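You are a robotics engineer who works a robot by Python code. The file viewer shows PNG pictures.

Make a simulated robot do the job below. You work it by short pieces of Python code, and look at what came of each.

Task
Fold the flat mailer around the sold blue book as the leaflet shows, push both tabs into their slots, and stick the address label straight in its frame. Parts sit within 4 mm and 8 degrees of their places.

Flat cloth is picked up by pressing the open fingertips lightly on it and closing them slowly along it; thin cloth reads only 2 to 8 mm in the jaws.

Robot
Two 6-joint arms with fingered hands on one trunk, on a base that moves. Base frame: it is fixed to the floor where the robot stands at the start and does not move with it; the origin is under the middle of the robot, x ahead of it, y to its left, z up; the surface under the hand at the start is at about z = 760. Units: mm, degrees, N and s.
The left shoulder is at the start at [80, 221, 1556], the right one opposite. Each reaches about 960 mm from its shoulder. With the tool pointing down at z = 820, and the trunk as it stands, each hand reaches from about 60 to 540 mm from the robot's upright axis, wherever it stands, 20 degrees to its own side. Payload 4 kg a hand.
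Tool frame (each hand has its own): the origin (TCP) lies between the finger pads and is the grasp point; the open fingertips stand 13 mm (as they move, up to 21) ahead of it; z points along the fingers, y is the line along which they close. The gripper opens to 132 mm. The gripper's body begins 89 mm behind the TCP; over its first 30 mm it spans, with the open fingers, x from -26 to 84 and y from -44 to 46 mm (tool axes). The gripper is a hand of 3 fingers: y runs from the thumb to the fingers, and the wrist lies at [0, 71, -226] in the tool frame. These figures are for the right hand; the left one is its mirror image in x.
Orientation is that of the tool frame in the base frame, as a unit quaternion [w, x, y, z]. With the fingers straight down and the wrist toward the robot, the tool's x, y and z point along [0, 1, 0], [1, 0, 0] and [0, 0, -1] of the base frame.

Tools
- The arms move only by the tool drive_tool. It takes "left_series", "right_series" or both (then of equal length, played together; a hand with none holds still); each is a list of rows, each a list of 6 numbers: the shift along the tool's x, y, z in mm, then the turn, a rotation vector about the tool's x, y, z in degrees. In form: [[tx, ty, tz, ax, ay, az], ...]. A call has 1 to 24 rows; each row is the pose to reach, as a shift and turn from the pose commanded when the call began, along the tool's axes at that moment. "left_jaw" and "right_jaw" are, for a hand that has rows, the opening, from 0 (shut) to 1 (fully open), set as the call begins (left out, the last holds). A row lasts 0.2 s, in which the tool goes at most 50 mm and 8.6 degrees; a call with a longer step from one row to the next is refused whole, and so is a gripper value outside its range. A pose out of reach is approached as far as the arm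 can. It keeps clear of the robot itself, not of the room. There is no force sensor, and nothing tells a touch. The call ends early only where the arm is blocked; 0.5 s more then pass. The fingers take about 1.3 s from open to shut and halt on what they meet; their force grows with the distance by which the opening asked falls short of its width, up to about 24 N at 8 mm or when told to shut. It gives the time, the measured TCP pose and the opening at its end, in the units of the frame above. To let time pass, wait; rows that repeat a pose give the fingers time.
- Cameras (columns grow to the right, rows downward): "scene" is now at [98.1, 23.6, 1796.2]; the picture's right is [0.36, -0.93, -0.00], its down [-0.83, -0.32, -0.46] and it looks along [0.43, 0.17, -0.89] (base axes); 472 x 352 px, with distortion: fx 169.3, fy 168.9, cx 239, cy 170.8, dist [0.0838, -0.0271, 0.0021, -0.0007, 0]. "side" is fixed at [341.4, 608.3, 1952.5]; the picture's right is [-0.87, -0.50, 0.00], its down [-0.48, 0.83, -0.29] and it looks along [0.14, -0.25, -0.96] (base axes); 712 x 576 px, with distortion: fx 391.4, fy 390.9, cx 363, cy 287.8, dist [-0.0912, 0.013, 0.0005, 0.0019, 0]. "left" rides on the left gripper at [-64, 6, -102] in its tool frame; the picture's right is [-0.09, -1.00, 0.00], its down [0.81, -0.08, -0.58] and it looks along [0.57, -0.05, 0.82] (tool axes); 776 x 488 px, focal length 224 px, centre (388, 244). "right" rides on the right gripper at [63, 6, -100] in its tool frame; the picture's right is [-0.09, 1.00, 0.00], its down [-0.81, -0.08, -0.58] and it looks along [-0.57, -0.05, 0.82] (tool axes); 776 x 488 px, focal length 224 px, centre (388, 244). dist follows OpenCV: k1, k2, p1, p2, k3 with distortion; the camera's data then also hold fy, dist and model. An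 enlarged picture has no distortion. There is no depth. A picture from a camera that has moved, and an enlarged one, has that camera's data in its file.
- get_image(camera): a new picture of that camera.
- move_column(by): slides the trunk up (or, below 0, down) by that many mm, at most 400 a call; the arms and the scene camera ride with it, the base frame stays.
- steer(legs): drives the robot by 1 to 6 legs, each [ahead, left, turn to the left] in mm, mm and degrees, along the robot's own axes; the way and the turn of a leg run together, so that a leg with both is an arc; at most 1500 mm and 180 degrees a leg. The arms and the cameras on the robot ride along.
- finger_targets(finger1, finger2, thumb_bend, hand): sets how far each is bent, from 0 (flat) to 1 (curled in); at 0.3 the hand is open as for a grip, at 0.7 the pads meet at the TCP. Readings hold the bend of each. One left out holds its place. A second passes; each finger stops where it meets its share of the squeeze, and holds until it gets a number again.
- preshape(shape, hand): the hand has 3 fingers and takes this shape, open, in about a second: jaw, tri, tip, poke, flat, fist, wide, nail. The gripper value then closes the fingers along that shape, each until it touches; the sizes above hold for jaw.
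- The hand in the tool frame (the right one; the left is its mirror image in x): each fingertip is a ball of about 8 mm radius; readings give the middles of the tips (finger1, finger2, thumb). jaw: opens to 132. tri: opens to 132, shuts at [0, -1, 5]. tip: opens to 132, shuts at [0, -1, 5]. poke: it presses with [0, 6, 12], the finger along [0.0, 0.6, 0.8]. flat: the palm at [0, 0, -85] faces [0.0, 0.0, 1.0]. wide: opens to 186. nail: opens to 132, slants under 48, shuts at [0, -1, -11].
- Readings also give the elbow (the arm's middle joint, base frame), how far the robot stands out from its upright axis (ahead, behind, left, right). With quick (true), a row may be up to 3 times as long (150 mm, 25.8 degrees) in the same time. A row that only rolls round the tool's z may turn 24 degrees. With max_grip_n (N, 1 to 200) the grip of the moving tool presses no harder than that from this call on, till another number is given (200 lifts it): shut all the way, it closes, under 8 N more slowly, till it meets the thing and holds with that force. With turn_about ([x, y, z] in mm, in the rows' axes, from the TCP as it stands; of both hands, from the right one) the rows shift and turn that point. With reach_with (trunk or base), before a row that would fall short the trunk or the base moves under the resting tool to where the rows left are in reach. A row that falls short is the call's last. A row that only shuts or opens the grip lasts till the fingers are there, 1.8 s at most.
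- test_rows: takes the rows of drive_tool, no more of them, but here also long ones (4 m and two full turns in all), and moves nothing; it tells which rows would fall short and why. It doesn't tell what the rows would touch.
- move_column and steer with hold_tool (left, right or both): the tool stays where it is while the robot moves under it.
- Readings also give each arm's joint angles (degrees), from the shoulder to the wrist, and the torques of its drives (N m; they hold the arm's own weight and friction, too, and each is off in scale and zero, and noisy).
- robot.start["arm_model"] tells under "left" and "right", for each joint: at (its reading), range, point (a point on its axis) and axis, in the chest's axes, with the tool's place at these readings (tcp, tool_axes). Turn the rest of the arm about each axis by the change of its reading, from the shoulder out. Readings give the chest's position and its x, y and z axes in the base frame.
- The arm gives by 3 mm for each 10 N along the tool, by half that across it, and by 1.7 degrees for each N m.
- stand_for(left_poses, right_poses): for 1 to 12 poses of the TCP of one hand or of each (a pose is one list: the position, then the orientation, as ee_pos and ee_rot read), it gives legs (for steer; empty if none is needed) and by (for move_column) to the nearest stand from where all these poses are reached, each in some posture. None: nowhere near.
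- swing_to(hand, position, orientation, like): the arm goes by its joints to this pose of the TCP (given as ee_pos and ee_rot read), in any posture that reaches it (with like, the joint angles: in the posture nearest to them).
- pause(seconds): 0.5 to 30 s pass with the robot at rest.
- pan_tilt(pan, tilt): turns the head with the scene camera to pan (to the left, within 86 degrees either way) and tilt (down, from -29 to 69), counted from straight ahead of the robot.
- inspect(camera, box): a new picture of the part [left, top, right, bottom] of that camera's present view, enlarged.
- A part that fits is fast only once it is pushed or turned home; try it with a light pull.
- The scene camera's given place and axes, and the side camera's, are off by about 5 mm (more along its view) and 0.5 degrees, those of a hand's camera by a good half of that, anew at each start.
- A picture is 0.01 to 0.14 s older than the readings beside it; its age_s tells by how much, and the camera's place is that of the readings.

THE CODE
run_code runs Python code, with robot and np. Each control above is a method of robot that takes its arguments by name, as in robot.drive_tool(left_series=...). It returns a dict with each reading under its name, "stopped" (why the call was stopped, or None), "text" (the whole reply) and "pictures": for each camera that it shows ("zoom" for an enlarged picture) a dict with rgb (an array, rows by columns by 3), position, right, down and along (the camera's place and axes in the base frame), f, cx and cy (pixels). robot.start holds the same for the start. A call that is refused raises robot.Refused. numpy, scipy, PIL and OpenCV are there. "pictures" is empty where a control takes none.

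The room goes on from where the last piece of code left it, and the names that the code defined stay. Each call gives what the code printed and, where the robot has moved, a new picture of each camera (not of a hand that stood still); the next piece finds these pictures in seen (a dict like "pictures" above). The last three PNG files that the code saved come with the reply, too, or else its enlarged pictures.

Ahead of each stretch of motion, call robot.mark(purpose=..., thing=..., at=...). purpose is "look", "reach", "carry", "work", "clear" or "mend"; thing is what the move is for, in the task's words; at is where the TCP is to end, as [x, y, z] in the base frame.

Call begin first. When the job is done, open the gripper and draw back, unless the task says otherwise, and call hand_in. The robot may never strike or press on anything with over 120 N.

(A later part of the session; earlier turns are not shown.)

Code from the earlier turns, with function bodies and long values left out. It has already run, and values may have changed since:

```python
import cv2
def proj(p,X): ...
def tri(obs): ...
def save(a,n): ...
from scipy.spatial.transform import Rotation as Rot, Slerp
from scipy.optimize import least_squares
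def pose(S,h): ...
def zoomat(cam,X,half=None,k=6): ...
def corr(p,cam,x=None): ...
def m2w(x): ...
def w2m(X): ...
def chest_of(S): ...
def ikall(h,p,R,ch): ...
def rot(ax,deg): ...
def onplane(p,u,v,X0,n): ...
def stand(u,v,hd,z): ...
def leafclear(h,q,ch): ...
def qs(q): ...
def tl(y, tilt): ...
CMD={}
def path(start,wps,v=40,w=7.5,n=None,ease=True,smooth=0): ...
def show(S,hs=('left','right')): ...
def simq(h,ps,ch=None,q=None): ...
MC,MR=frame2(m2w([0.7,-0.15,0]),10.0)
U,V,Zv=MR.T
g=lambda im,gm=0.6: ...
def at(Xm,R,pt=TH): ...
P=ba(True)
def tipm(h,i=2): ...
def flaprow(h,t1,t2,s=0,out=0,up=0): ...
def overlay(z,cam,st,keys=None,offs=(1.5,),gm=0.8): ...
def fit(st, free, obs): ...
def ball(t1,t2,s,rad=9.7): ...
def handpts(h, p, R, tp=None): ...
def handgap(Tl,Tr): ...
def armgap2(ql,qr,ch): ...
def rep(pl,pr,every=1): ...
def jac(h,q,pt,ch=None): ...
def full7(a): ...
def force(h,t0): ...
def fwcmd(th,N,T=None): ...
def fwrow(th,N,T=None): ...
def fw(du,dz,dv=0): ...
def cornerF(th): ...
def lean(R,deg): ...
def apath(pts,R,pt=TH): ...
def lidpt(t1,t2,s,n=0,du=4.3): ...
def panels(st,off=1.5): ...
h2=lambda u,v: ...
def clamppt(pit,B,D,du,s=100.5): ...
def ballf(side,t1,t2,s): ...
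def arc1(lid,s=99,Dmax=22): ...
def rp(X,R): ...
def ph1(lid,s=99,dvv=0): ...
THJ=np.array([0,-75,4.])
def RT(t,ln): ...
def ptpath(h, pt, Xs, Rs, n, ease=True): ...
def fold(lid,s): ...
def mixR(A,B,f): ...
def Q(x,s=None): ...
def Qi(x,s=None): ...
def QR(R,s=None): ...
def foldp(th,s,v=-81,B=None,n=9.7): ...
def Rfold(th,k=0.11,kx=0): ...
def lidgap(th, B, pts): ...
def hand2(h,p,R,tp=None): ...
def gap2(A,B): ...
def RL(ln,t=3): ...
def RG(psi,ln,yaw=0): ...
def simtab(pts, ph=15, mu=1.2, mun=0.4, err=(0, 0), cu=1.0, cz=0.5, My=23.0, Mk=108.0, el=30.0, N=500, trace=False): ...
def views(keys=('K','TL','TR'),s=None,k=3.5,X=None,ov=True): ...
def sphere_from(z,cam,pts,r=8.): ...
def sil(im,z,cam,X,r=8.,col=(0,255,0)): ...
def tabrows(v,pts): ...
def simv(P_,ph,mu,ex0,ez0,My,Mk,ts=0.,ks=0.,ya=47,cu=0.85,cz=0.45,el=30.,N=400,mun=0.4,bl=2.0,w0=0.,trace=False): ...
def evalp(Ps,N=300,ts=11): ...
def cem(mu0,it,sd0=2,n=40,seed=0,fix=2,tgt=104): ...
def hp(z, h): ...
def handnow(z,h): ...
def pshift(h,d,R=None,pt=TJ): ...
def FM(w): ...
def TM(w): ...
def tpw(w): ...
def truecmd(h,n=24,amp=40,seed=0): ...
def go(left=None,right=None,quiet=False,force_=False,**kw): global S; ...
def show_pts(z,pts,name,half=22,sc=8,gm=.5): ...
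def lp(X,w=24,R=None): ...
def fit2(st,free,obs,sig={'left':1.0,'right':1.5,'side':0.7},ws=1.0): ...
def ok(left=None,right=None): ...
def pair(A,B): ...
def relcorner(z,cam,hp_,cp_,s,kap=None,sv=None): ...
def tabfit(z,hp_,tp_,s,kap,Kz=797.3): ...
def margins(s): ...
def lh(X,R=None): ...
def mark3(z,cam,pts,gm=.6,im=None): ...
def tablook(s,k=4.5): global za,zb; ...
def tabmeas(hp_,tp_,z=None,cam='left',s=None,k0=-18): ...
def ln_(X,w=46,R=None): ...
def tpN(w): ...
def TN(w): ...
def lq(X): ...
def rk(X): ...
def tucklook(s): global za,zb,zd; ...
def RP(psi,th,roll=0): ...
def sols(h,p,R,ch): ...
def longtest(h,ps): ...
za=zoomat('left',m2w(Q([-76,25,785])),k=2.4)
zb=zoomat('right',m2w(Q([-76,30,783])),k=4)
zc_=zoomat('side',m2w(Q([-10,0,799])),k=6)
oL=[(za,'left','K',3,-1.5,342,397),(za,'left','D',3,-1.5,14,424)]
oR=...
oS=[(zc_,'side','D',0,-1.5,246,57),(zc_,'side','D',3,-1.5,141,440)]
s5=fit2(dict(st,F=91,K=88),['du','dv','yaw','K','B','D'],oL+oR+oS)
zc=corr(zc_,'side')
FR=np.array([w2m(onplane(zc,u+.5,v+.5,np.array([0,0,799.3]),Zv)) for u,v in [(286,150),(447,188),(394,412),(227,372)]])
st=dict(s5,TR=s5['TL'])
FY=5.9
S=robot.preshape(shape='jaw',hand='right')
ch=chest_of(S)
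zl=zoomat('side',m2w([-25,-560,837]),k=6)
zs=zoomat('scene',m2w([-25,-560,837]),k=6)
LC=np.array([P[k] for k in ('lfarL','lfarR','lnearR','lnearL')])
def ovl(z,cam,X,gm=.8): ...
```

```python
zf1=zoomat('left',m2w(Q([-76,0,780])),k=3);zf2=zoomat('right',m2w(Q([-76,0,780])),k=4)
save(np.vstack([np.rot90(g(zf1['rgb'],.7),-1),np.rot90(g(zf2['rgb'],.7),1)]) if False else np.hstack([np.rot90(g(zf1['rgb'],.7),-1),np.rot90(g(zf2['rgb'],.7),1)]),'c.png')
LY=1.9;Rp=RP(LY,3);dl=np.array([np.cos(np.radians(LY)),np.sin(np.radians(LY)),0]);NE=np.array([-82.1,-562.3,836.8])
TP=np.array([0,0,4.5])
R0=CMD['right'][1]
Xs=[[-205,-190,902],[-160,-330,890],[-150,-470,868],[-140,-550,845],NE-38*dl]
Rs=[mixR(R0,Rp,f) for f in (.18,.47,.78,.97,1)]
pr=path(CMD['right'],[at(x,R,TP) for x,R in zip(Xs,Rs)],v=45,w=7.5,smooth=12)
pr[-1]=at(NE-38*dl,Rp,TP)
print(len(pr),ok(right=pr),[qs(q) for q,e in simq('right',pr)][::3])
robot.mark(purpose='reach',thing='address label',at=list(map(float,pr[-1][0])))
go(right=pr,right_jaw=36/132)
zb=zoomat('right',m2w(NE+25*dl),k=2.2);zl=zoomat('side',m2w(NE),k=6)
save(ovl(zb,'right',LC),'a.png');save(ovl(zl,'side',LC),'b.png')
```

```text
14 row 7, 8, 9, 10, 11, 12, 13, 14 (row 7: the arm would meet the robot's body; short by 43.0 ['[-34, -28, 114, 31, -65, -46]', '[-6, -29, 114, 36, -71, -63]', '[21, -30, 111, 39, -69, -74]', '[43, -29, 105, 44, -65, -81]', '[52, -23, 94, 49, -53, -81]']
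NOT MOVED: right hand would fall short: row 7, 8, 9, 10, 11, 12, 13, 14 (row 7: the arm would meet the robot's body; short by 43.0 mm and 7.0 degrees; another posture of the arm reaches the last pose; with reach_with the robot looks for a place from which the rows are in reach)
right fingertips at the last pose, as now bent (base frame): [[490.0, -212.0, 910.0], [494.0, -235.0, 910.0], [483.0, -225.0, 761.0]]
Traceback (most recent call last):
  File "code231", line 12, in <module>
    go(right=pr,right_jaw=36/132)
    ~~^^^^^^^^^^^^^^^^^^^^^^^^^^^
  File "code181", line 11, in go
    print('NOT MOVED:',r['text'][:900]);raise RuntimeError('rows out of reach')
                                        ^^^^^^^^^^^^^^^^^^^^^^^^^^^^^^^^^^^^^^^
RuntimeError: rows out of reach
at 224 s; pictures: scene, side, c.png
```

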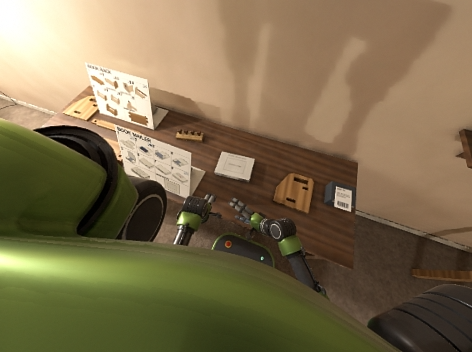

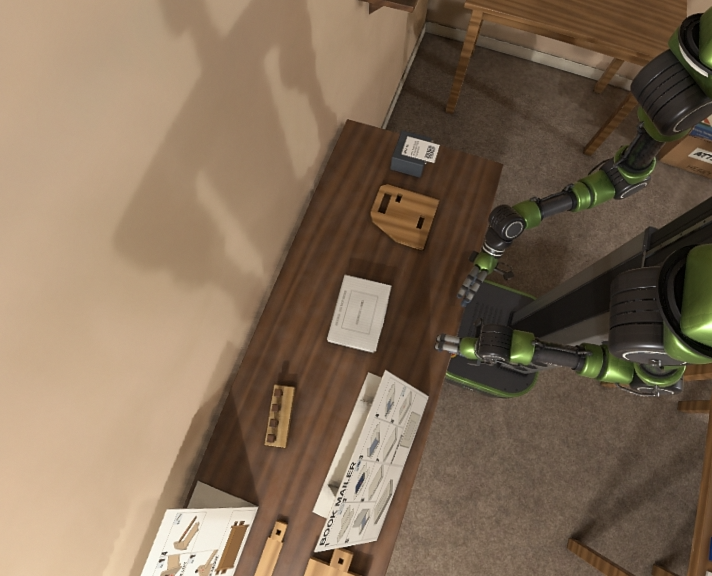

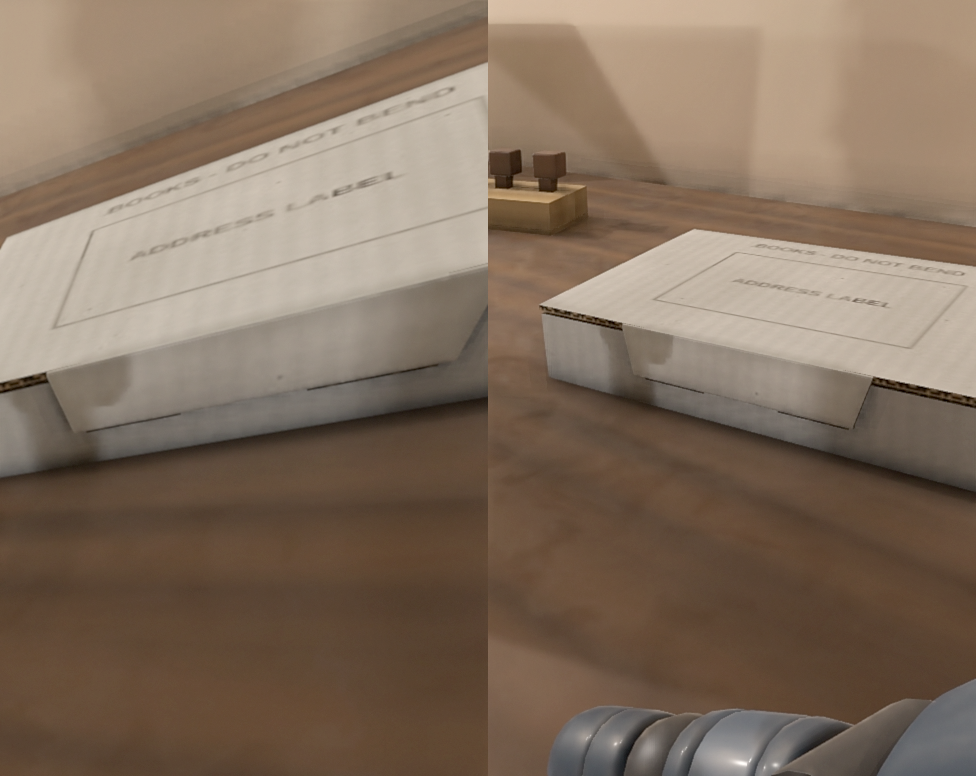

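```python
Xs=[[-190,-150,903],[-105,-270,895],[-85,-390,880],[-112,-490,858],[-132,-548,842],NE-38*dl]
Rs=[mixR(R0,Rp,f) for f in (.1,.3,.52,.76,.94,1)]
pr=path(CMD['right'],[at(x,R,TP) for x,R in zip(Xs,Rs)],v=47,w=7.8,smooth=10)
pr[-1]=at(NE-38*dl,Rp,TP)
print(len(pr),ok(right=pr),[qs(q) for q,e in simq('right',pr)][::2])
print([np.round(w2m(p+R@TP)).tolist() for p,R in pr][-7:])
```

```text
15 OK ['[-34, -26, 114, 31, -66, -47]', '[-17, -23, 111, 34, -72, -58]', '[-2, -20, 108, 36, -74, -64]', '[11, -18, 105, 37, -74, -69]', '[25, -18, 102, 39, -71, -73]', '[38, -20, 99, 42, -66, -78]', '[49, -21, 95, 46, -59, -81]', '[50, -20, 91, 49, -50, -78]']
[[-90.0, -370.0, 882.0], [-92.0, -412.0, 875.0], [-102.0, -452.0, 866.0], [-112.0, -488.0, 858.0], [-123.0, -522.0, 849.0], [-129.0, -550.0, 841.0], [-120.0, -564.0, 837.0]]
at 224 s; pictures: scene, side
```

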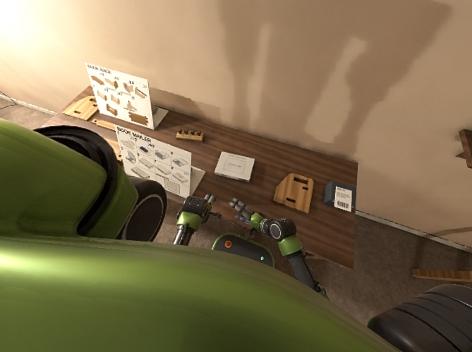

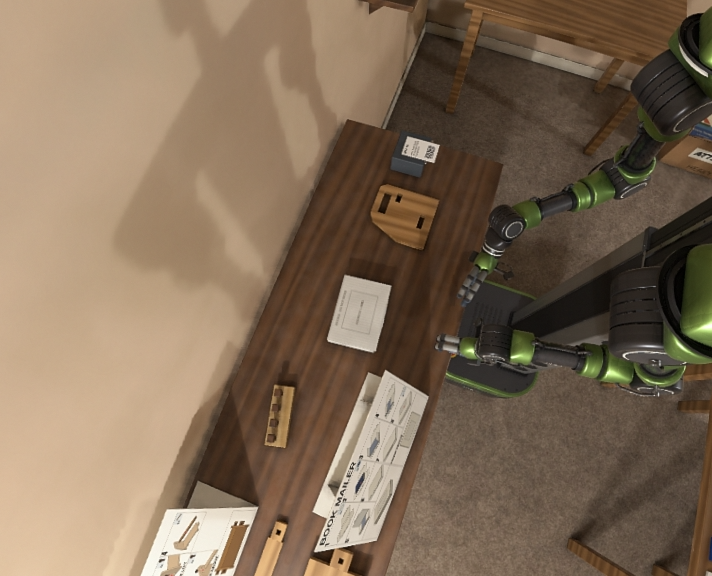

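```python
robot.mark(purpose='reach',thing='address label',at=list(map(float,pr[-1][0])))
go(right=pr,right_jaw=36/132)
zb=zoomat('right',m2w(NE+15*dl),k=2.2);zl=zoomat('side',m2w(NE),k=6)
save(ovl(zb,'right',LC),'a.png');save(ovl(zl,'side',LC),'b.png')
print([np.round(tipm('right',i),1) for i in range(3)])
```

```text
right m [-125.  -564.1  836.6] err [-0.4 -0.4 -0.4] ang 0.2 w 35.7 q [52, -21, 91, 50, -51, -80] tips [[11.8, 25.7, 5.2], [-12.1, 25.9, 5.0], [-0.2, -27.2, 4.1]]
t 227.5 stopped None chest [-7.5, 74.4, 1432.4] base [-4.5, 75.3, 9.8]
[array([-118.9, -552.2,  862. ]), array([-118.3, -576.1,  862.2]), array([-122.2, -564.2,  809.2])]
at 228 s; pictures: scene, right, side, a.png, b.png
```

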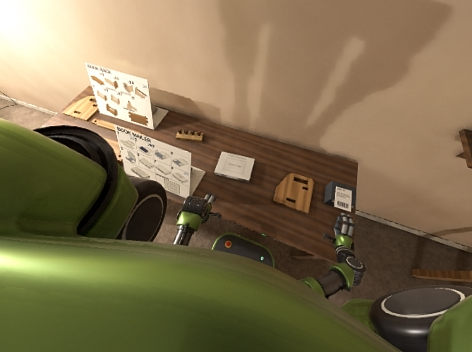

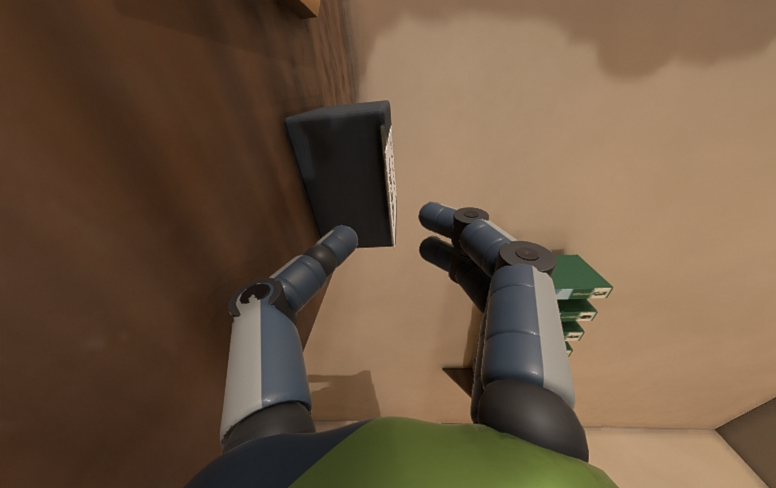

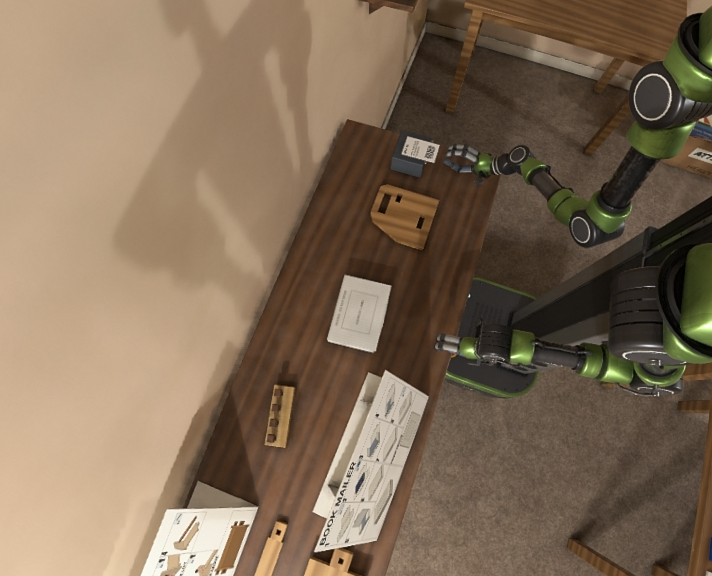

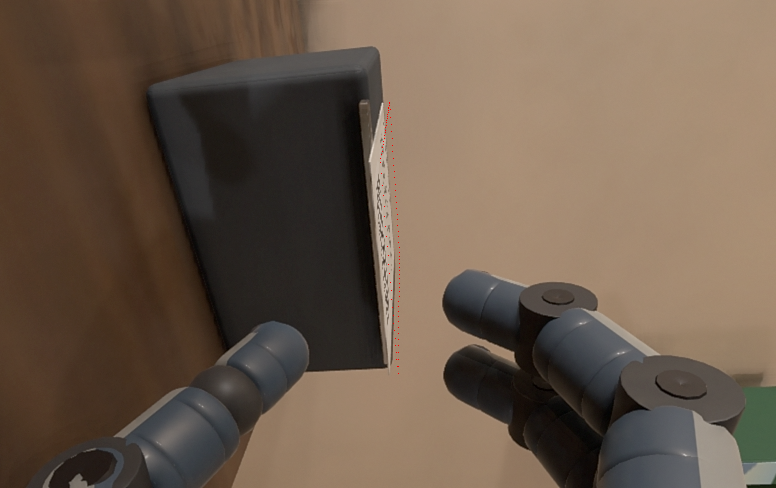

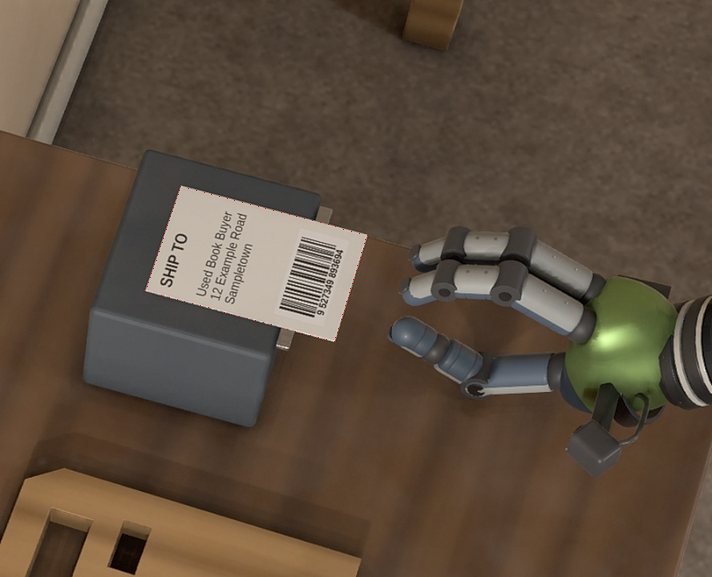

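```python
z6=zoomat('right',m2w(NE+[10,30,0]),k=6);z7=zoomat('right',m2w(NE+[0,-30,0]),k=6)
save(np.hstack([g(z6['rgb'],.8)[:,200:600],g(z7['rgb'],.8)[:,200:600]]),'a.png')
zr,zsd=corr(zb,'right'),corr(zl,'side')
for nm,a,b in [('nearL',(370.5,162),(336,341.5)),('farL',(383,102),(146.5,291.5)),('nearR',(387,364),(367.5,235)),('barL near',(365,101),(289,350))]:
    X,r=tri([(zr,a[0]+.5,a[1]+.5),(zsd,b[0]+.5,b[1]+.5)]);print(nm,np.round(w2m(X),1),np.round(r,1))
```

```text
nearL [ -84.3 -524.9  834.6] [[ 2.4  3.1]
 [-0.8  1.8]]
farL [  29.5 -521.1  834.3] [[ 1.1  1.5]
 [-0.5  1.4]]
nearR [ -80.2 -598.9  834.7] [[ 4.1  5.7]
 [-3.3  3.6]]
barL near [ -60.3 -511.7  832.8] [[ 2.2  3. ]
 [-0.7  1.9]]
at 228 s; pictures: a.png
```

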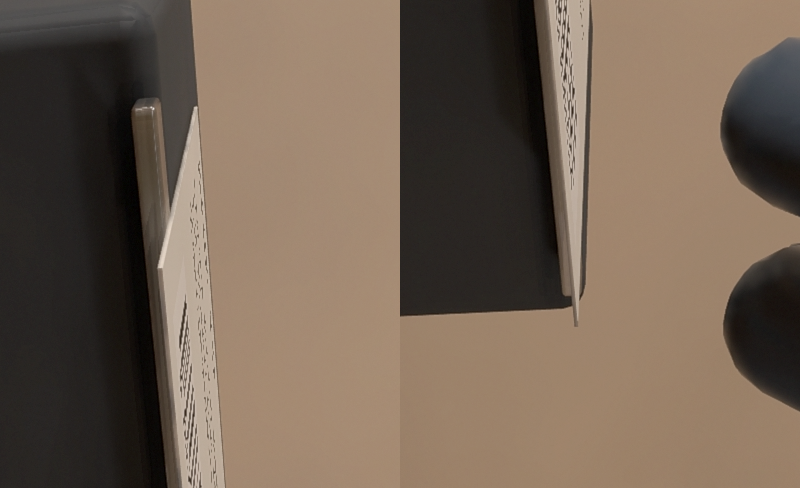

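```python
NE=np.array([-83.0,-562.6,834.4]);TP=np.array([0,-.5,4.5]);Rp=RP(LY,1)
pr=[at(NE+d*dl,Rp,TP) for d in (-26,-6,6,11)]
robot.mark(purpose='reach',thing='address label',at=list(map(float,pr[-1][0])))
go(right=pr)
print([np.round(tipm('right',i),1) for i in range(3)])
zb=zoomat('right',m2w(NE+10*dl),k=3);save(g(zb['rgb'],.8),'a.png')
d_=(np.mean([tipm('right',i) for i in range(3)],0)-NE)@dl;print('depth',d_)
if 8<d_<13.5:
    go(right=[CMD['right']],right_jaw=0,max_grip_n=16)
    print([np.round(tipm('right',i),1) for i in range(3)],S['right_bend'])
    zb=zoomat('right',m2w(NE+10*dl),k=3);zl=zoomat('side',m2w(NE),k=6)
    save(g(zb['rgb'],.8),'b.png');save(ovl(zl,'side',LC-[0,0,2.4]),'c.png')
```

```text
right m [ -77.6 -564.8  833.7] err [-1.1 -2.4 -1.3] ang 0.1 w 35.7 q [43, -16, 86, 51, -44, -75] tips [[11.8, 25.7, 5.2], [-12.1, 25.9, 5.0], [-0.2, -27.2, 4.1]]
t 229.4 stopped None chest [-7.4, 74.4, 1432.4] base [-4.5, 75.3, 9.8]
[array([ -72.3, -552.8,  859.3]), array([ -71.7, -576.7,  859.5]), array([ -74. , -564.8,  806.4])]
depth 10.2769087520857
right m [ -75.7 -562.7  833.4] err [ 0.8 -0.3 -1.6] ang 0.1 w 0.9 q [43, -16, 86, 51, -44, -75] tips [[11.8, 7.5, 4.7], [-11.9, 7.5, 4.9], [0.0, -4.6, 2.5]]
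t 231.6 stopped None chest [-5.6, 73.7, 1432.0] base [-4.5, 75.3, 9.8]
[array([ -71.2, -550.7,  840.8]), array([ -70.3, -574.4,  840.8]), array([ -73.3, -562.6,  828.8])] [0.7, 0.7, 0.73]
at 232 s; pictures: scene, right, side, a.png, b.png, c.png
```

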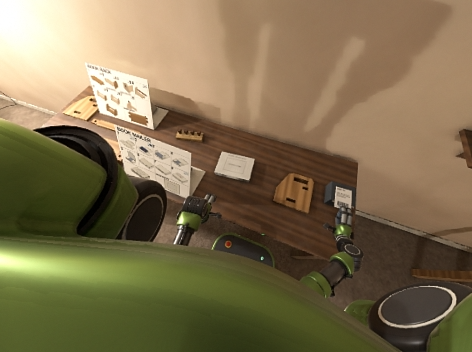

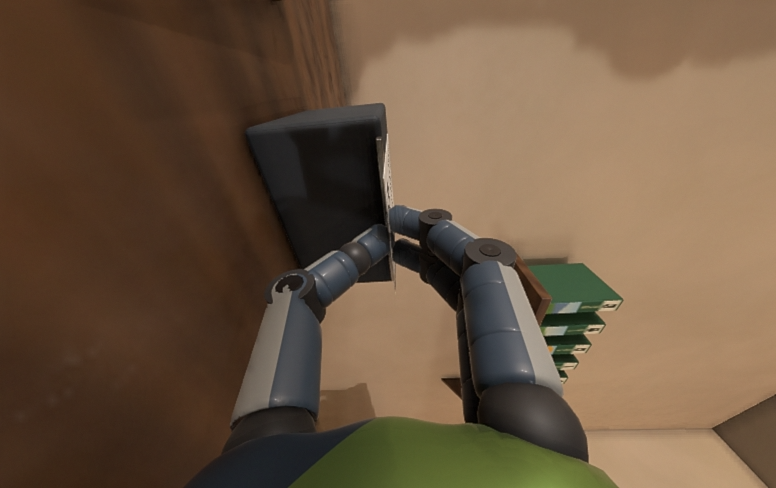

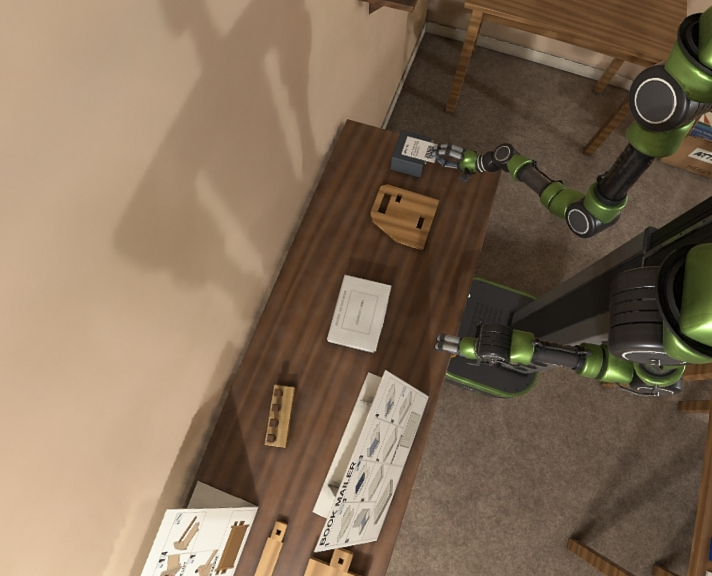

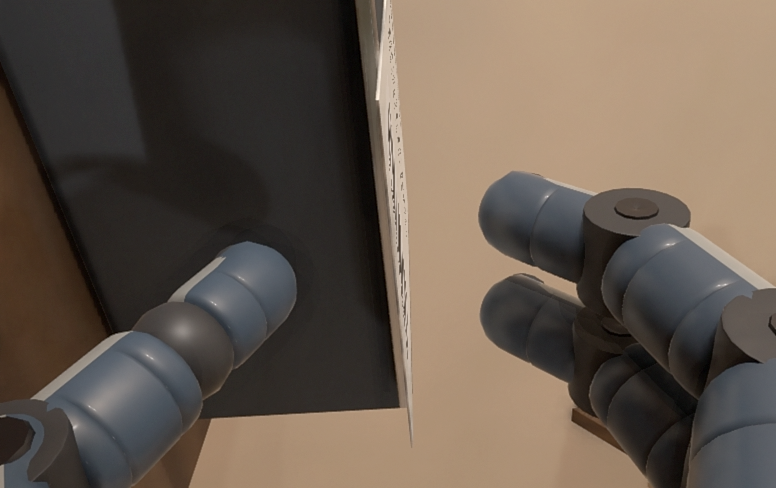

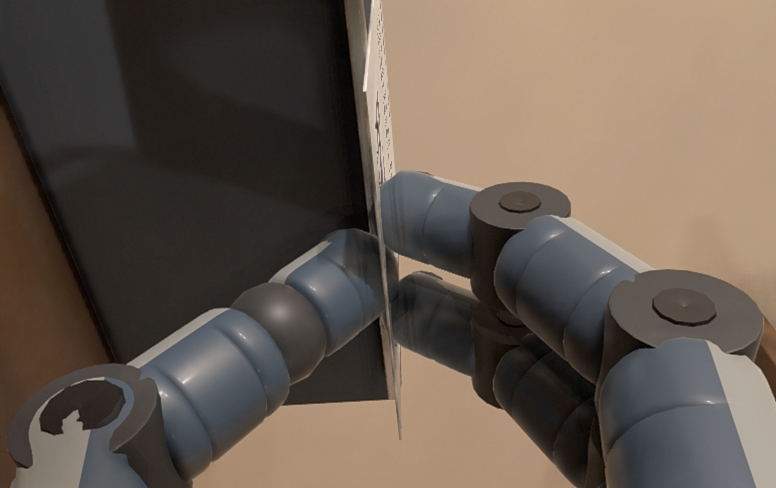

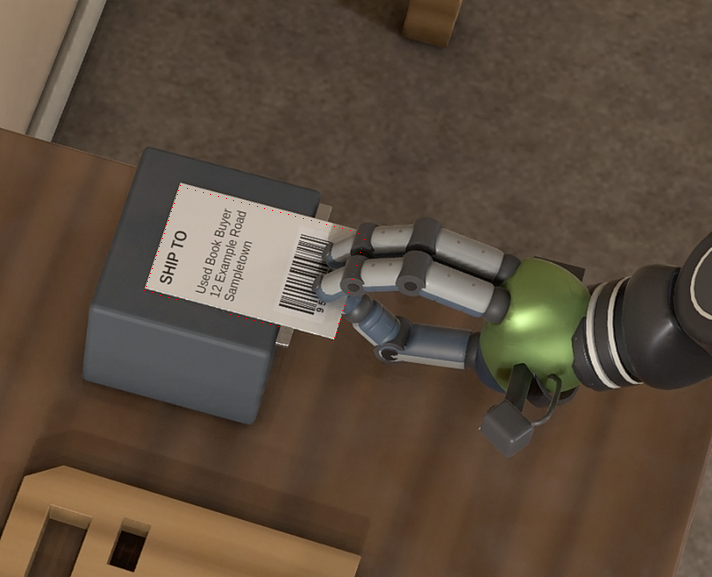

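```python
FE=NE+114*dl
def peel(th,up=0,back=0):
    t=np.radians(th);X=FE-103*np.cos(t)*dl+np.array([0,0,103*np.sin(t)+up])-back*dl
    return at(X,RP(LY,1+th),TP)
pr=[peel(2),peel(5),peel(9,2),peel(12,10,3),peel(13,24,8),peel(13,34,10)]
robot.mark(purpose='carry',thing='address label',at=list(map(float,pr[-1][0])))
go(right=pr)
print([np.round(tipm('right',i),1) for i in range(3)],S['right_bend'],S['right_grip_width'])
Xc=pose(S,'right')[0]+pose(S,'right')[1]@[0,-5,45]
zb=zoomat('right',Xc,k=2);zl=zoomat('side',Xc,k=6);zs=zoomat('scene',Xc,k=6)
save(g(zb['rgb'],.8),'a.png');save(zl['rgb'],'b.png');save(cv2.resize(zs['rgb'],None,fx=1.6,fy=1.6),'c.png')
```

```text
right m [ -85.3 -562.9  890.7] err [-1.7 -0.3 -2.4] ang 0.3 w 0.6 q [40, -20, 108, 26, -62, -49] tips [[12.2, 7.4, 5.4], [-12.0, 6.8, 6.0], [0.0, -4.6, 2.5]]
t 233.4 stopped None chest [-5.9, 73.6, 1431.9] base [-4.5, 75.3, 9.8]
[array([ -78.6, -550.5,  896.5]), array([ -77.4, -574.7,  895.8]), array([ -84. , -562.9,  885.6])] [0.7, 0.7, 0.73] 0.6
at 233 s; pictures: scene, right, side, a.png, b.png, c.png
```

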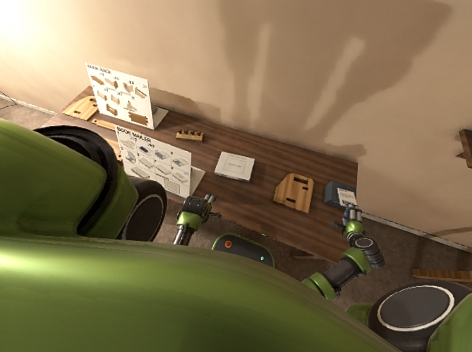

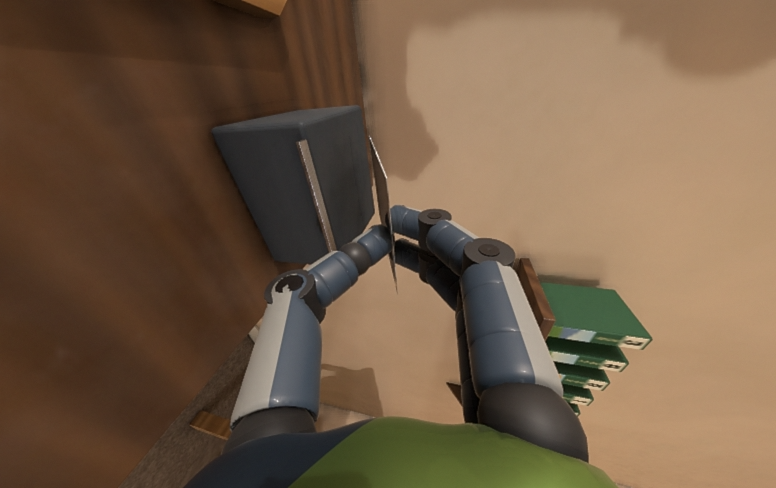

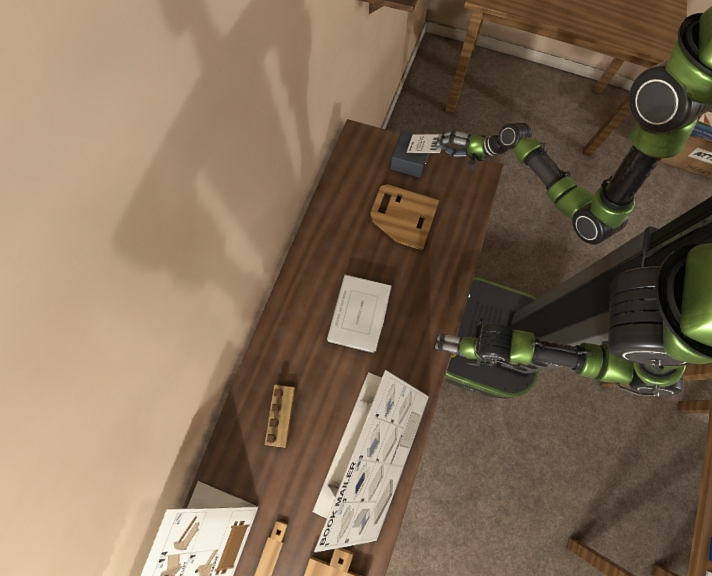

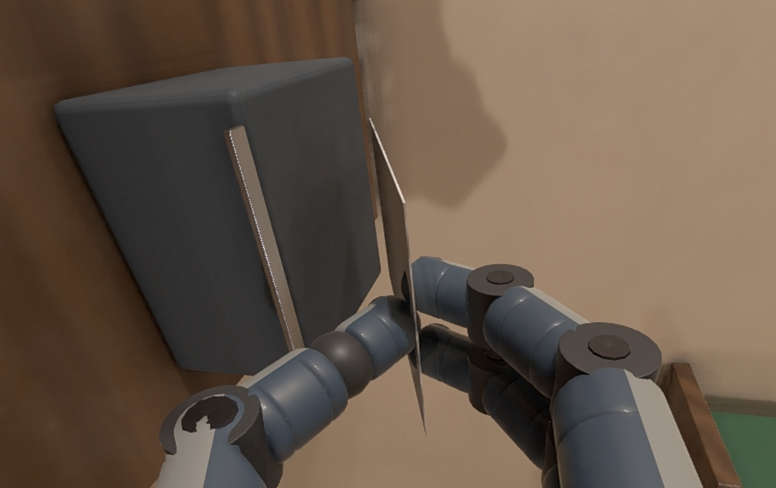

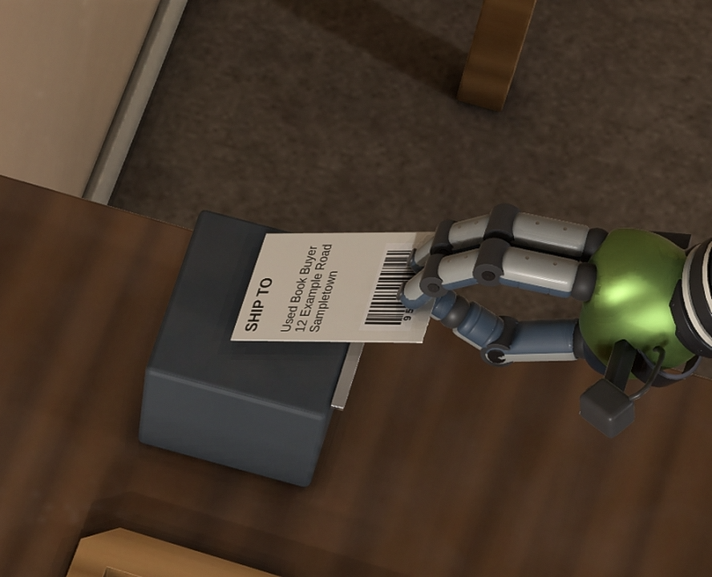

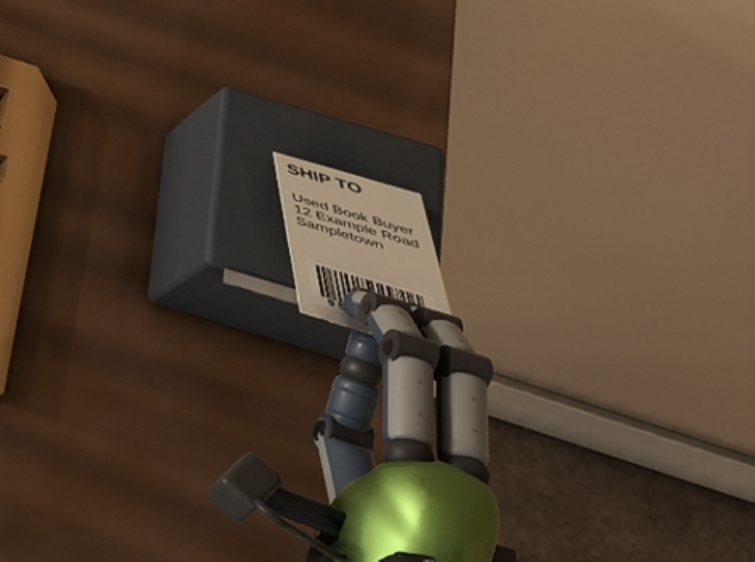

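```python
LL,LW=113.8,76.0
def labpts(p,R):   # farL, farR, nearR, nearL ; label axes: x to far end, y to left, z up
    return p+np.array([[LL/2,LW/2,0],[LL/2,-LW/2,0],[-LL/2,-LW/2,0],[-LL/2,LW/2,0]])@R.T
def labfit(obs,p0,R0,sig={'left':1.2,'right':.4,'side':1.5,'scene':3}):
    cams=sorted({o[1] for o in obs})
    def f(x):
        R=Rot.from_rotvec(np.radians(x[3:6])).as_matrix()@R0;X=labpts(p0+x[:3],R);off={c:x[6+3*i:9+3*i] for i,c in enumerate(cams)};r=[]
        for z,cam,i,u,v in obs:
            zc=corr(z,cam);Y=X[i]+off[cam];r+=list((proj(zc,Y)-[u+.5,v+.5])*((Y-zc['position'])@zc['along'])/zc['f']/(.3 if cam in('left','right') else .5))
        return np.r_[r,np.concatenate([off[c]/sig[c] for c in cams]),x[:6]*1e-3]
    s=least_squares(f,np.zeros(6+3*len(cams)));x=s.x
    print('res',np.round(s.fun[:2*len(obs)],1),{c:np.round(x[6+3*i:9+3*i]@MR,1).tolist() for i,c in enumerate(cams)})
    return p0+x[:3],Rot.from_rotvec(np.radians(x[3:6])).as_matrix()@R0
pT,RT_=pose(S,'right')
R0_=np.stack([RT_[:,2],RT_[:,0],RT_[:,1]],1)
o=[(zb,'right',0,371,118),(zb,'right',3,404,203),(zb,'right',2,426,433),(zl,'side',0,231,340),(zl,'side',1,265,233),(zl,'side',3,423,343),(zs,'scene',0,273/1.6,152/1.6),(zs,'scene',1,420/1.6,192/1.6),(zs,'scene',3,301/1.6,314/1.6)]
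pl_,Rl_=labfit(o,pT+RT_@[0,-5,50],R0_)
LH=(RT_.T@(pl_-pT),RT_.T@Rl_)
print('corners in tool',np.round((labpts(pl_,Rl_)-pT)@RT_,1));print('rot vs tool',np.round(np.degrees(Rot.from_matrix(R0_.T@Rl_).as_rotvec()),1))
print(np.round(w2m(labpts(pl_,Rl_)),1))
# thumb knuckle
zfull=corr(robot.get_image(camera='right')['pictures']['right'],'right')
for nm,(u,v),x in [('thumb disc',(288,287),12),('finger disc',(489,251),24)]:
    X=onplane(zfull,u,v,pT+RT_@[x,0,0],RT_[:,0]);print(nm,np.round((X-pT)@RT_,1))
```

```text
res [ 0.  -1.2 -0.4  1.6  0.3 -0.3 -0.3  0.1  0.6  0.4 -0.5 -0.4 -0.2 -0.6  1.3  1.4 -1.1 -0.8] {'right': [0.0, 0.0, -0.0], 'scene': [0.7, 0.7, -0.9], 'side': [-0.7, -0.2, 0.4]}
corners in tool [[ 38.9 -11.6 107. ]
 [-37.1 -11.1 107.4]
 [-37.5   3.   -5.6]
 [ 38.5   2.5  -5.9]]
rot vs tool [-0.4  7.1  0.2]
[[  14.3 -521.   853.1]
 [  17.2 -596.9  853.7]
 [ -88.7 -600.6  895.1]
 [ -91.6 -524.6  894.5]]
thumb disc [ 12.  -39.  -43.3]
finger disc [ 24.   36.5 -44.7]
at 233 s; pictures: none, as the robot has not moved
```

```python
ZL=800.0
fv=np.array([-np.sin(np.radians(FY)),np.cos(np.radians(FY)),0]);fu=np.array([np.cos(np.radians(FY)),np.sin(np.radians(FY)),0])
FC0=np.array([-18.8,30.8,0])
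def Fm(a,b,z): return FC0+a*fu+b*fv+[0,0,z]     # frame coordinates -> m
def Fi(x): d=np.asarray(x)-FC0;return np.stack([d@fu,d@fv,d[...,2]],-1)
def labpose(al,up=0,da=0,db=0,dyaw=0,droll=0):
    # label with its far edge on the target line, tilted by al
    a=np.radians(al);h=MR@(rot([0,0,1],dyaw)@fv);x=h*np.cos(a)-Zv*np.sin(a);y=np.cross(Zv,h);R=rot(x,droll)@np.stack([x,y,np.cross(x,y)],1)
    return m2w(Fm(da,LL/2+db,ZL+up))-x*LL/2,R
def tcp_for(lab):
    R=lab[1]@LH[1].T;return lab[0]-R@LH[0],R
hov=tcp_for(labpose(27,7));print(w2m(hov[0]))
R0=CMD['right'][1]
wps=[at(x,mixR(R0,hov[1],f),TP) for x,f in [([-72,-470,897],.14),([-42,-330,897],.42),([-22,-170,890],.76),([-15,-50,872],.96)]]+[hov]
pr=path(CMD['right'],wps,v=46,w=7.8,smooth=10);pr[-1]=hov
RLp=rot(Zv,FY-3)@lean(rot(Zv,90)@tl(-V,0),25)
def lt(a,b,z,R=None): return at(Fm(a,b,z),RLp if R is None else R,THJ)
stby=lt(0,88,845)
pl=path(CMD['left'],[(m2w([-150,85,870]),mixR(CMD['left'][1],RLp,.45)),stby],n=len(pr),smooth=10);pl[-1]=stby
print(len(pr),ok(pl,pr))
tpo=[[-12,74,5],[12,74,5],[0,-75,4]]
for i,(a,b,(qa,ea),(qb,eb)) in enumerate(zip(pl,pr,simq('left',pl),simq('right',pr))):
    X=w2m(labpts(b[0]+b[1]@LH[0],b[1]@LH[1]))
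    print(i,qs(qa),qs(qb),'leaf',round(leafclear('left',qa,ch)),'gap',round(gap2(hand2('left',*a,tpo),hand2('right',*b))),'far',np.round(X[:2].mean(0)),'Lthumb',np.round(w2m(a[0]+a[1]@THJ)))
for b_,z_ in [(47,812),(0,807),(-45,807)]:
    P_=lt(0,b_,z_);print(b_,[qs(q) for q,e in simq('left',[stby,P_])][1],ok([stby,P_]),round(gap2(hand2('left',*P_,tpo),hand2('right',*tcp_for(labpose(27,0))))))
```

```text
[-14.2  -9.  854.1]
15 row 11, 12, 13, 14, 15 (row 11: joint 5 at its end (1 is at the shoulder); short by 12.0 m
0 [7, -40, 126, -1, -88, -4] [37, -20, 108, 26, -63, -49] leaf 146 gap 451 far [  19. -531.  857.] Lthumb [-328.   55.  787.]
1 [8, -36, 125, -1, -93, -4] [32, -21, 109, 26, -63, -50] leaf 131 gap 418 far [  21. -477.  859.] Lthumb [-307.   60.  794.]
2 [9, -31, 124, -1, -98, -5] [26, -21, 110, 26, -64, -50] leaf 116 gap 390 far [  24. -426.  860.] Lthumb [-285.   65.  801.]
3 [9, -27, 123, -1, -102, -6] [22, -19, 109, 26, -66, -52] leaf 101 gap 371 far [  27. -377.  859.] Lthumb [-264.   70.  808.]
4 [9, -23, 121, -1, -105, -6] [16, -17, 108, 26, -68, -54] leaf 88 gap 350 far [  29. -327.  858.] Lthumb [-242.   75.  815.]
5 [10, -18, 119, -1, -108, -6] [11, -14, 106, 27, -70, -56] leaf 75 gap 329 far [  29. -276.  857.] Lthumb [-220.   79.  821.]
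6 [10, -14, 116, -1, -111, -7] [7, -11, 103, 27, -72, -58] leaf 65 gap 311 far [  26. -230.  855.] Lthumb [-198.   84.  826.]
7 [10, -10, 113, -1, -113, -7] [3, -8, 100, 28, -74, -61] leaf 57 gap 279 far [  21. -185.  853.] Lthumb [-175.   89.  829.]
8 [10, -5, 109, -2, -114, -7] [-2, -4, 96, 28, -76, -64] leaf 51 gap 244 far [  15. -142.  850.] Lthumb [-153.   93.  832.]
9 [10, -1, 105, -2, -115, -7] [-5, 1, 90, 29, -78, -67] leaf 48 gap 211 far [   8. -102.  847.] Lthumb [-130.   98.  835.]
10 [10, 3, 101, -2, -115, -7] [-9, 6, 85, 29, -78, -70] leaf 52 gap 177 far [  1. -60. 843.] Lthumb [-107.  103.  837.]
11 [10, 7, 96, -2, -115, -8] [-14, 11, 77, 29, -78, -73] leaf 62 gap 143 far [ -7. -15. 837.] Lthumb [-85. 107. 839.]
12 [10, 11, 91, -2, -115, -8] [-18, 18, 66, 30, -76, -77] leaf 75 gap 116 far [-17.  28. 829.] Lthumb [-62. 112. 842.]
13 [10, 15, 85, -2, -115, -8] [-22, 24, 55, 30, -72, -80] leaf 75 gap 98 far [-22.  68. 816.] Lthumb [-39. 116. 844.]
14 [10, 18, 83, -2, -115, -8] [-24, 28, 48, 31, -69, -82] leaf 75 gap 90 far [-25.  87. 807.] Lthumb [-28. 118. 845.]
47 [5, 18, 78, -1, -110, -2] row 1 (row 1: joint 5 at its end (1 is at the shoulder); short by 48.0 mm and 2.0 degrees; 44
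0 [0, 18, 76, 1, -109, 3] row 1 (row 1: joint 5 at its end (1 is at the shoulder); short by 48.0 mm and 2.0 degrees; 14
-45 [-5, 19, 75, 2, -109, 9] row 1 (row 1: joint 5 at its end (1 is at the shoulder); short by 48.0 mm and 2.0 degrees; -15
at 233 s; pictures: scene, side
```

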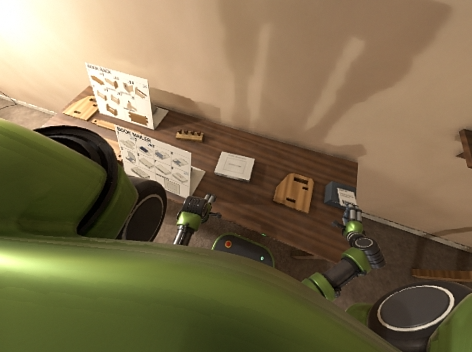

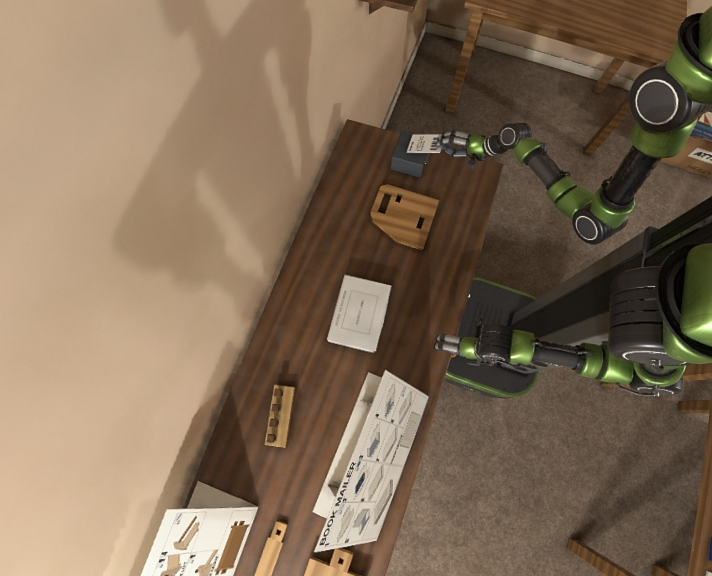

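```python
RLp=rot(Zv,FY-3)@lean(rot(Zv,90)@tl(-V,0),35)
stby=lt(-20,105,832)
pl=path(CMD['left'],[(m2w([-150,92,862]),mixR(CMD['left'][1],RLp,.5)),stby],n=len(pr),smooth=10);pl[-1]=stby
print(ok(pl,pr),[round(leafclear('left',q,ch)) for q,e in simq('left',pl)],[qs(q) for q,e in simq('left',pl)][-1])
print([np.round(w2m(a[0]+a[1]@THJ)).tolist() for a in pl][::2])
for b_,z_ in [(47,812),(0,807),(-45,807)]:
    P_=lt(0,b_,z_);print(b_,[qs(q) for q,e in simq('left',[stby,P_])][1],ok([stby,P_]),round(gap2(hand2('left',*P_,tpo),hand2('right',*tcp_for(labpose(27,0))))))
if ok(pl,pr)=='OK' and min(leafclear('left',q,ch) for q,e in simq('left',pl))>25:
    robot.mark(purpose='carry',thing='address label',at=list(map(float,hov[0])))
    go(left=pl,right=pr,left_jaw=1.0)
    Xc=m2w(Fm(0,10,810))
    zb=zoomat('right',m2w(Fm(0,10,815)),k=1.8);zl=zoomat('side',Xc,k=6);za=zoomat('left',m2w(Fm(0,50,803)),k=2)
    pT,RT_=pose(S,'right');Xl=labpts(pT+RT_@LH[0],RT_@LH[1])
    save(ovl(zb,'right',Xl),'a.png');save(ovl(zl,'side',Xl,1),'b.png');save(ovl(za,'left',Xl),'c.png')
    print(np.round(Fi(w2m(Xl)),1))
```

```text
OK [146, 131, 116, 102, 88, 75, 63, 53, 45, 38, 32, 31, 37, 47, 54] [13, 8, 95, -1, -108, -10]
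[[-329.0, 55.0, 785.0], [-288.0, 66.0, 795.0], [-247.0, 78.0, 805.0], [-206.0, 90.0, 813.0], [-164.0, 101.0, 819.0], [-123.0, 113.0, 824.0], [-81.0, 124.0, 828.0], [-49.0, 133.0, 832.0]]
47 [6, 10, 89, 0, -104, -3] OK 46
0 [0, 10, 87, 0, -103, 4] OK 13
-45 [-6, 11, 86, 1, -102, 9] OK -19
left m [  8.6 134.6 877.6] err [-1.  -1.6 -0.7] ang 0.4 w 132.2 q [13, 7, 97, -1, -108, -11] tips [[-13.0, 73.9, 4.8], [11.8, 73.3, 4.9], [0.0, -74.5, 4.9]]
right m [-12.   -9.7 853.1] err [ 2.2 -0.8 -1. ] ang 0.5 w 0.6 q [-24, 26, 51, 31, -70, -81] tips [[12.2, 7.6, 4.0], [-12.1, 7.0, 3.8], [0.0, -4.6, 2.5]]
t 237.7 stopped None chest [-1.9, 75.8, 1432.4] base [-4.5, 75.3, 9.8]
[[-35.4  56.3 806.5]
 [ 40.6  55.9 806.3]
 [ 40.1 -45.7 857.5]
 [-35.9 -45.3 857.8]]
at 238 s; pictures: scene, right, left, side, a.png, b.png, c.png
```

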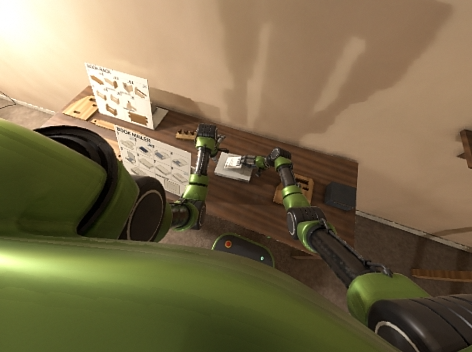

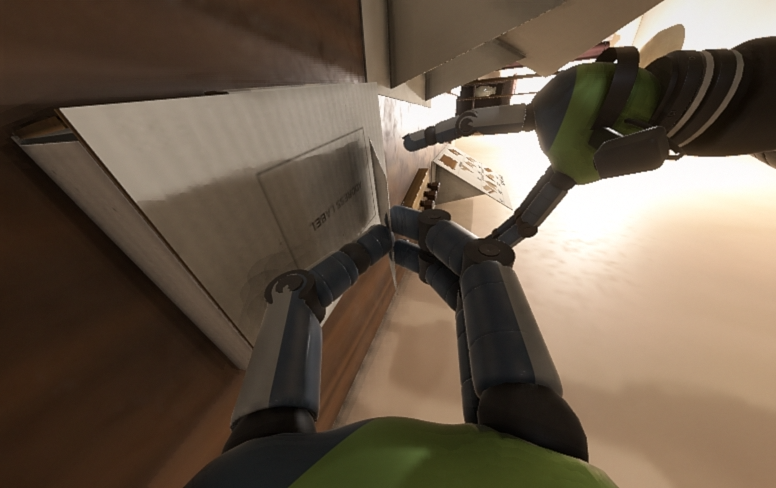

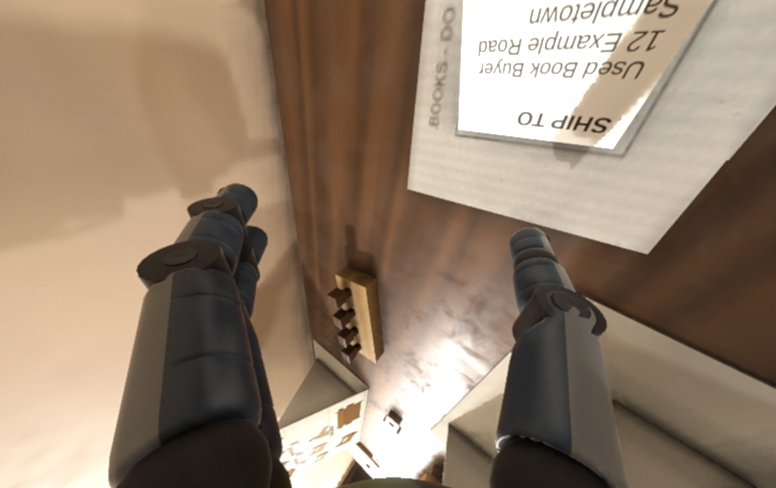

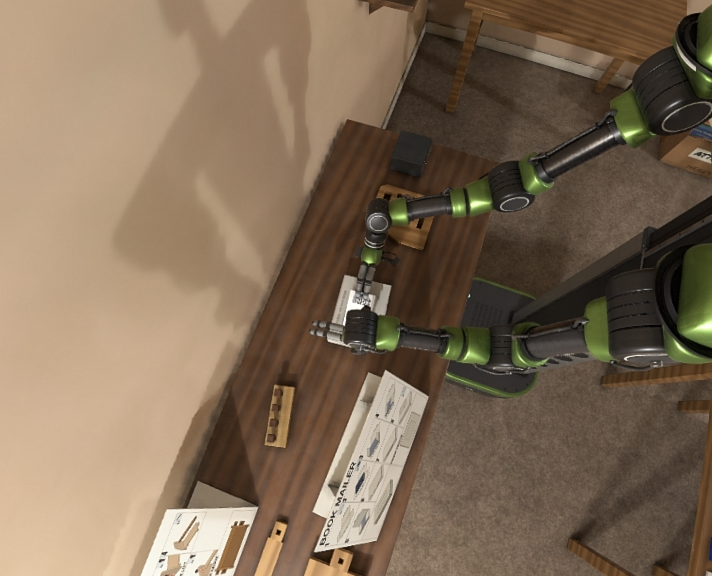

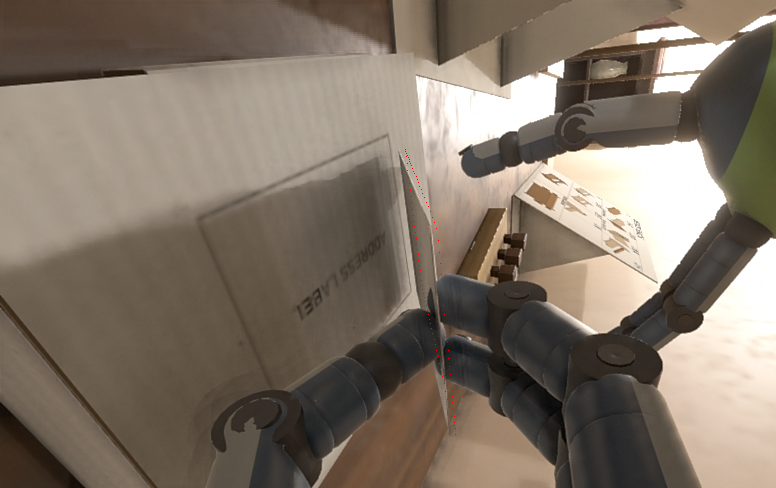

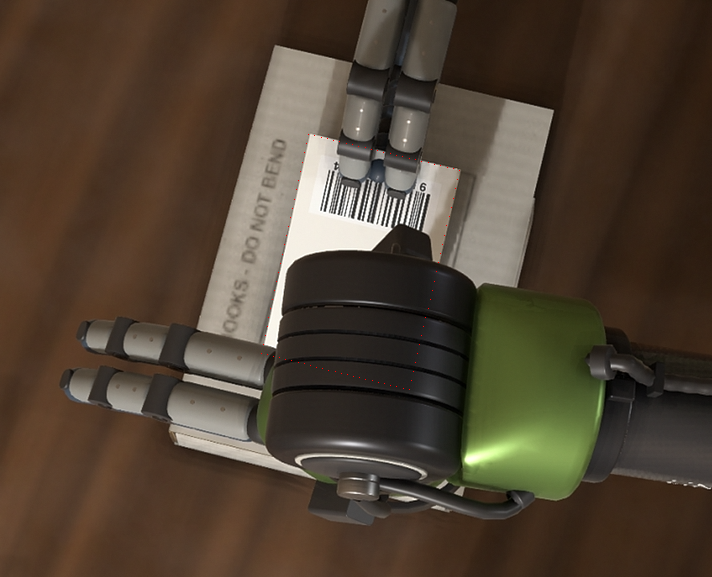

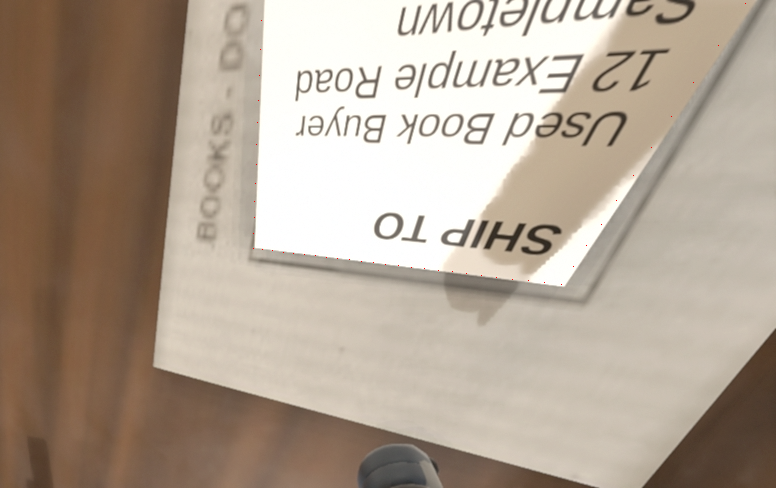

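```python
a=show_pts(za,[(565,287),(587,303),(254,248),(250,259)],'',gm=1.3)
b=show_pts(zb,[(401,152),(387,134),(409,292),(198,218)],'',gm=.8)
c=np.hstack([show_pts(zb,[(448,433),(432,222)],'',gm=.8),show_pts(zl,[(309,134),(460,168)],'',gm=1.2)])
save(np.vstack([a,b,c]),'a.png')
```

```text
at 238 s; pictures: a.png
```

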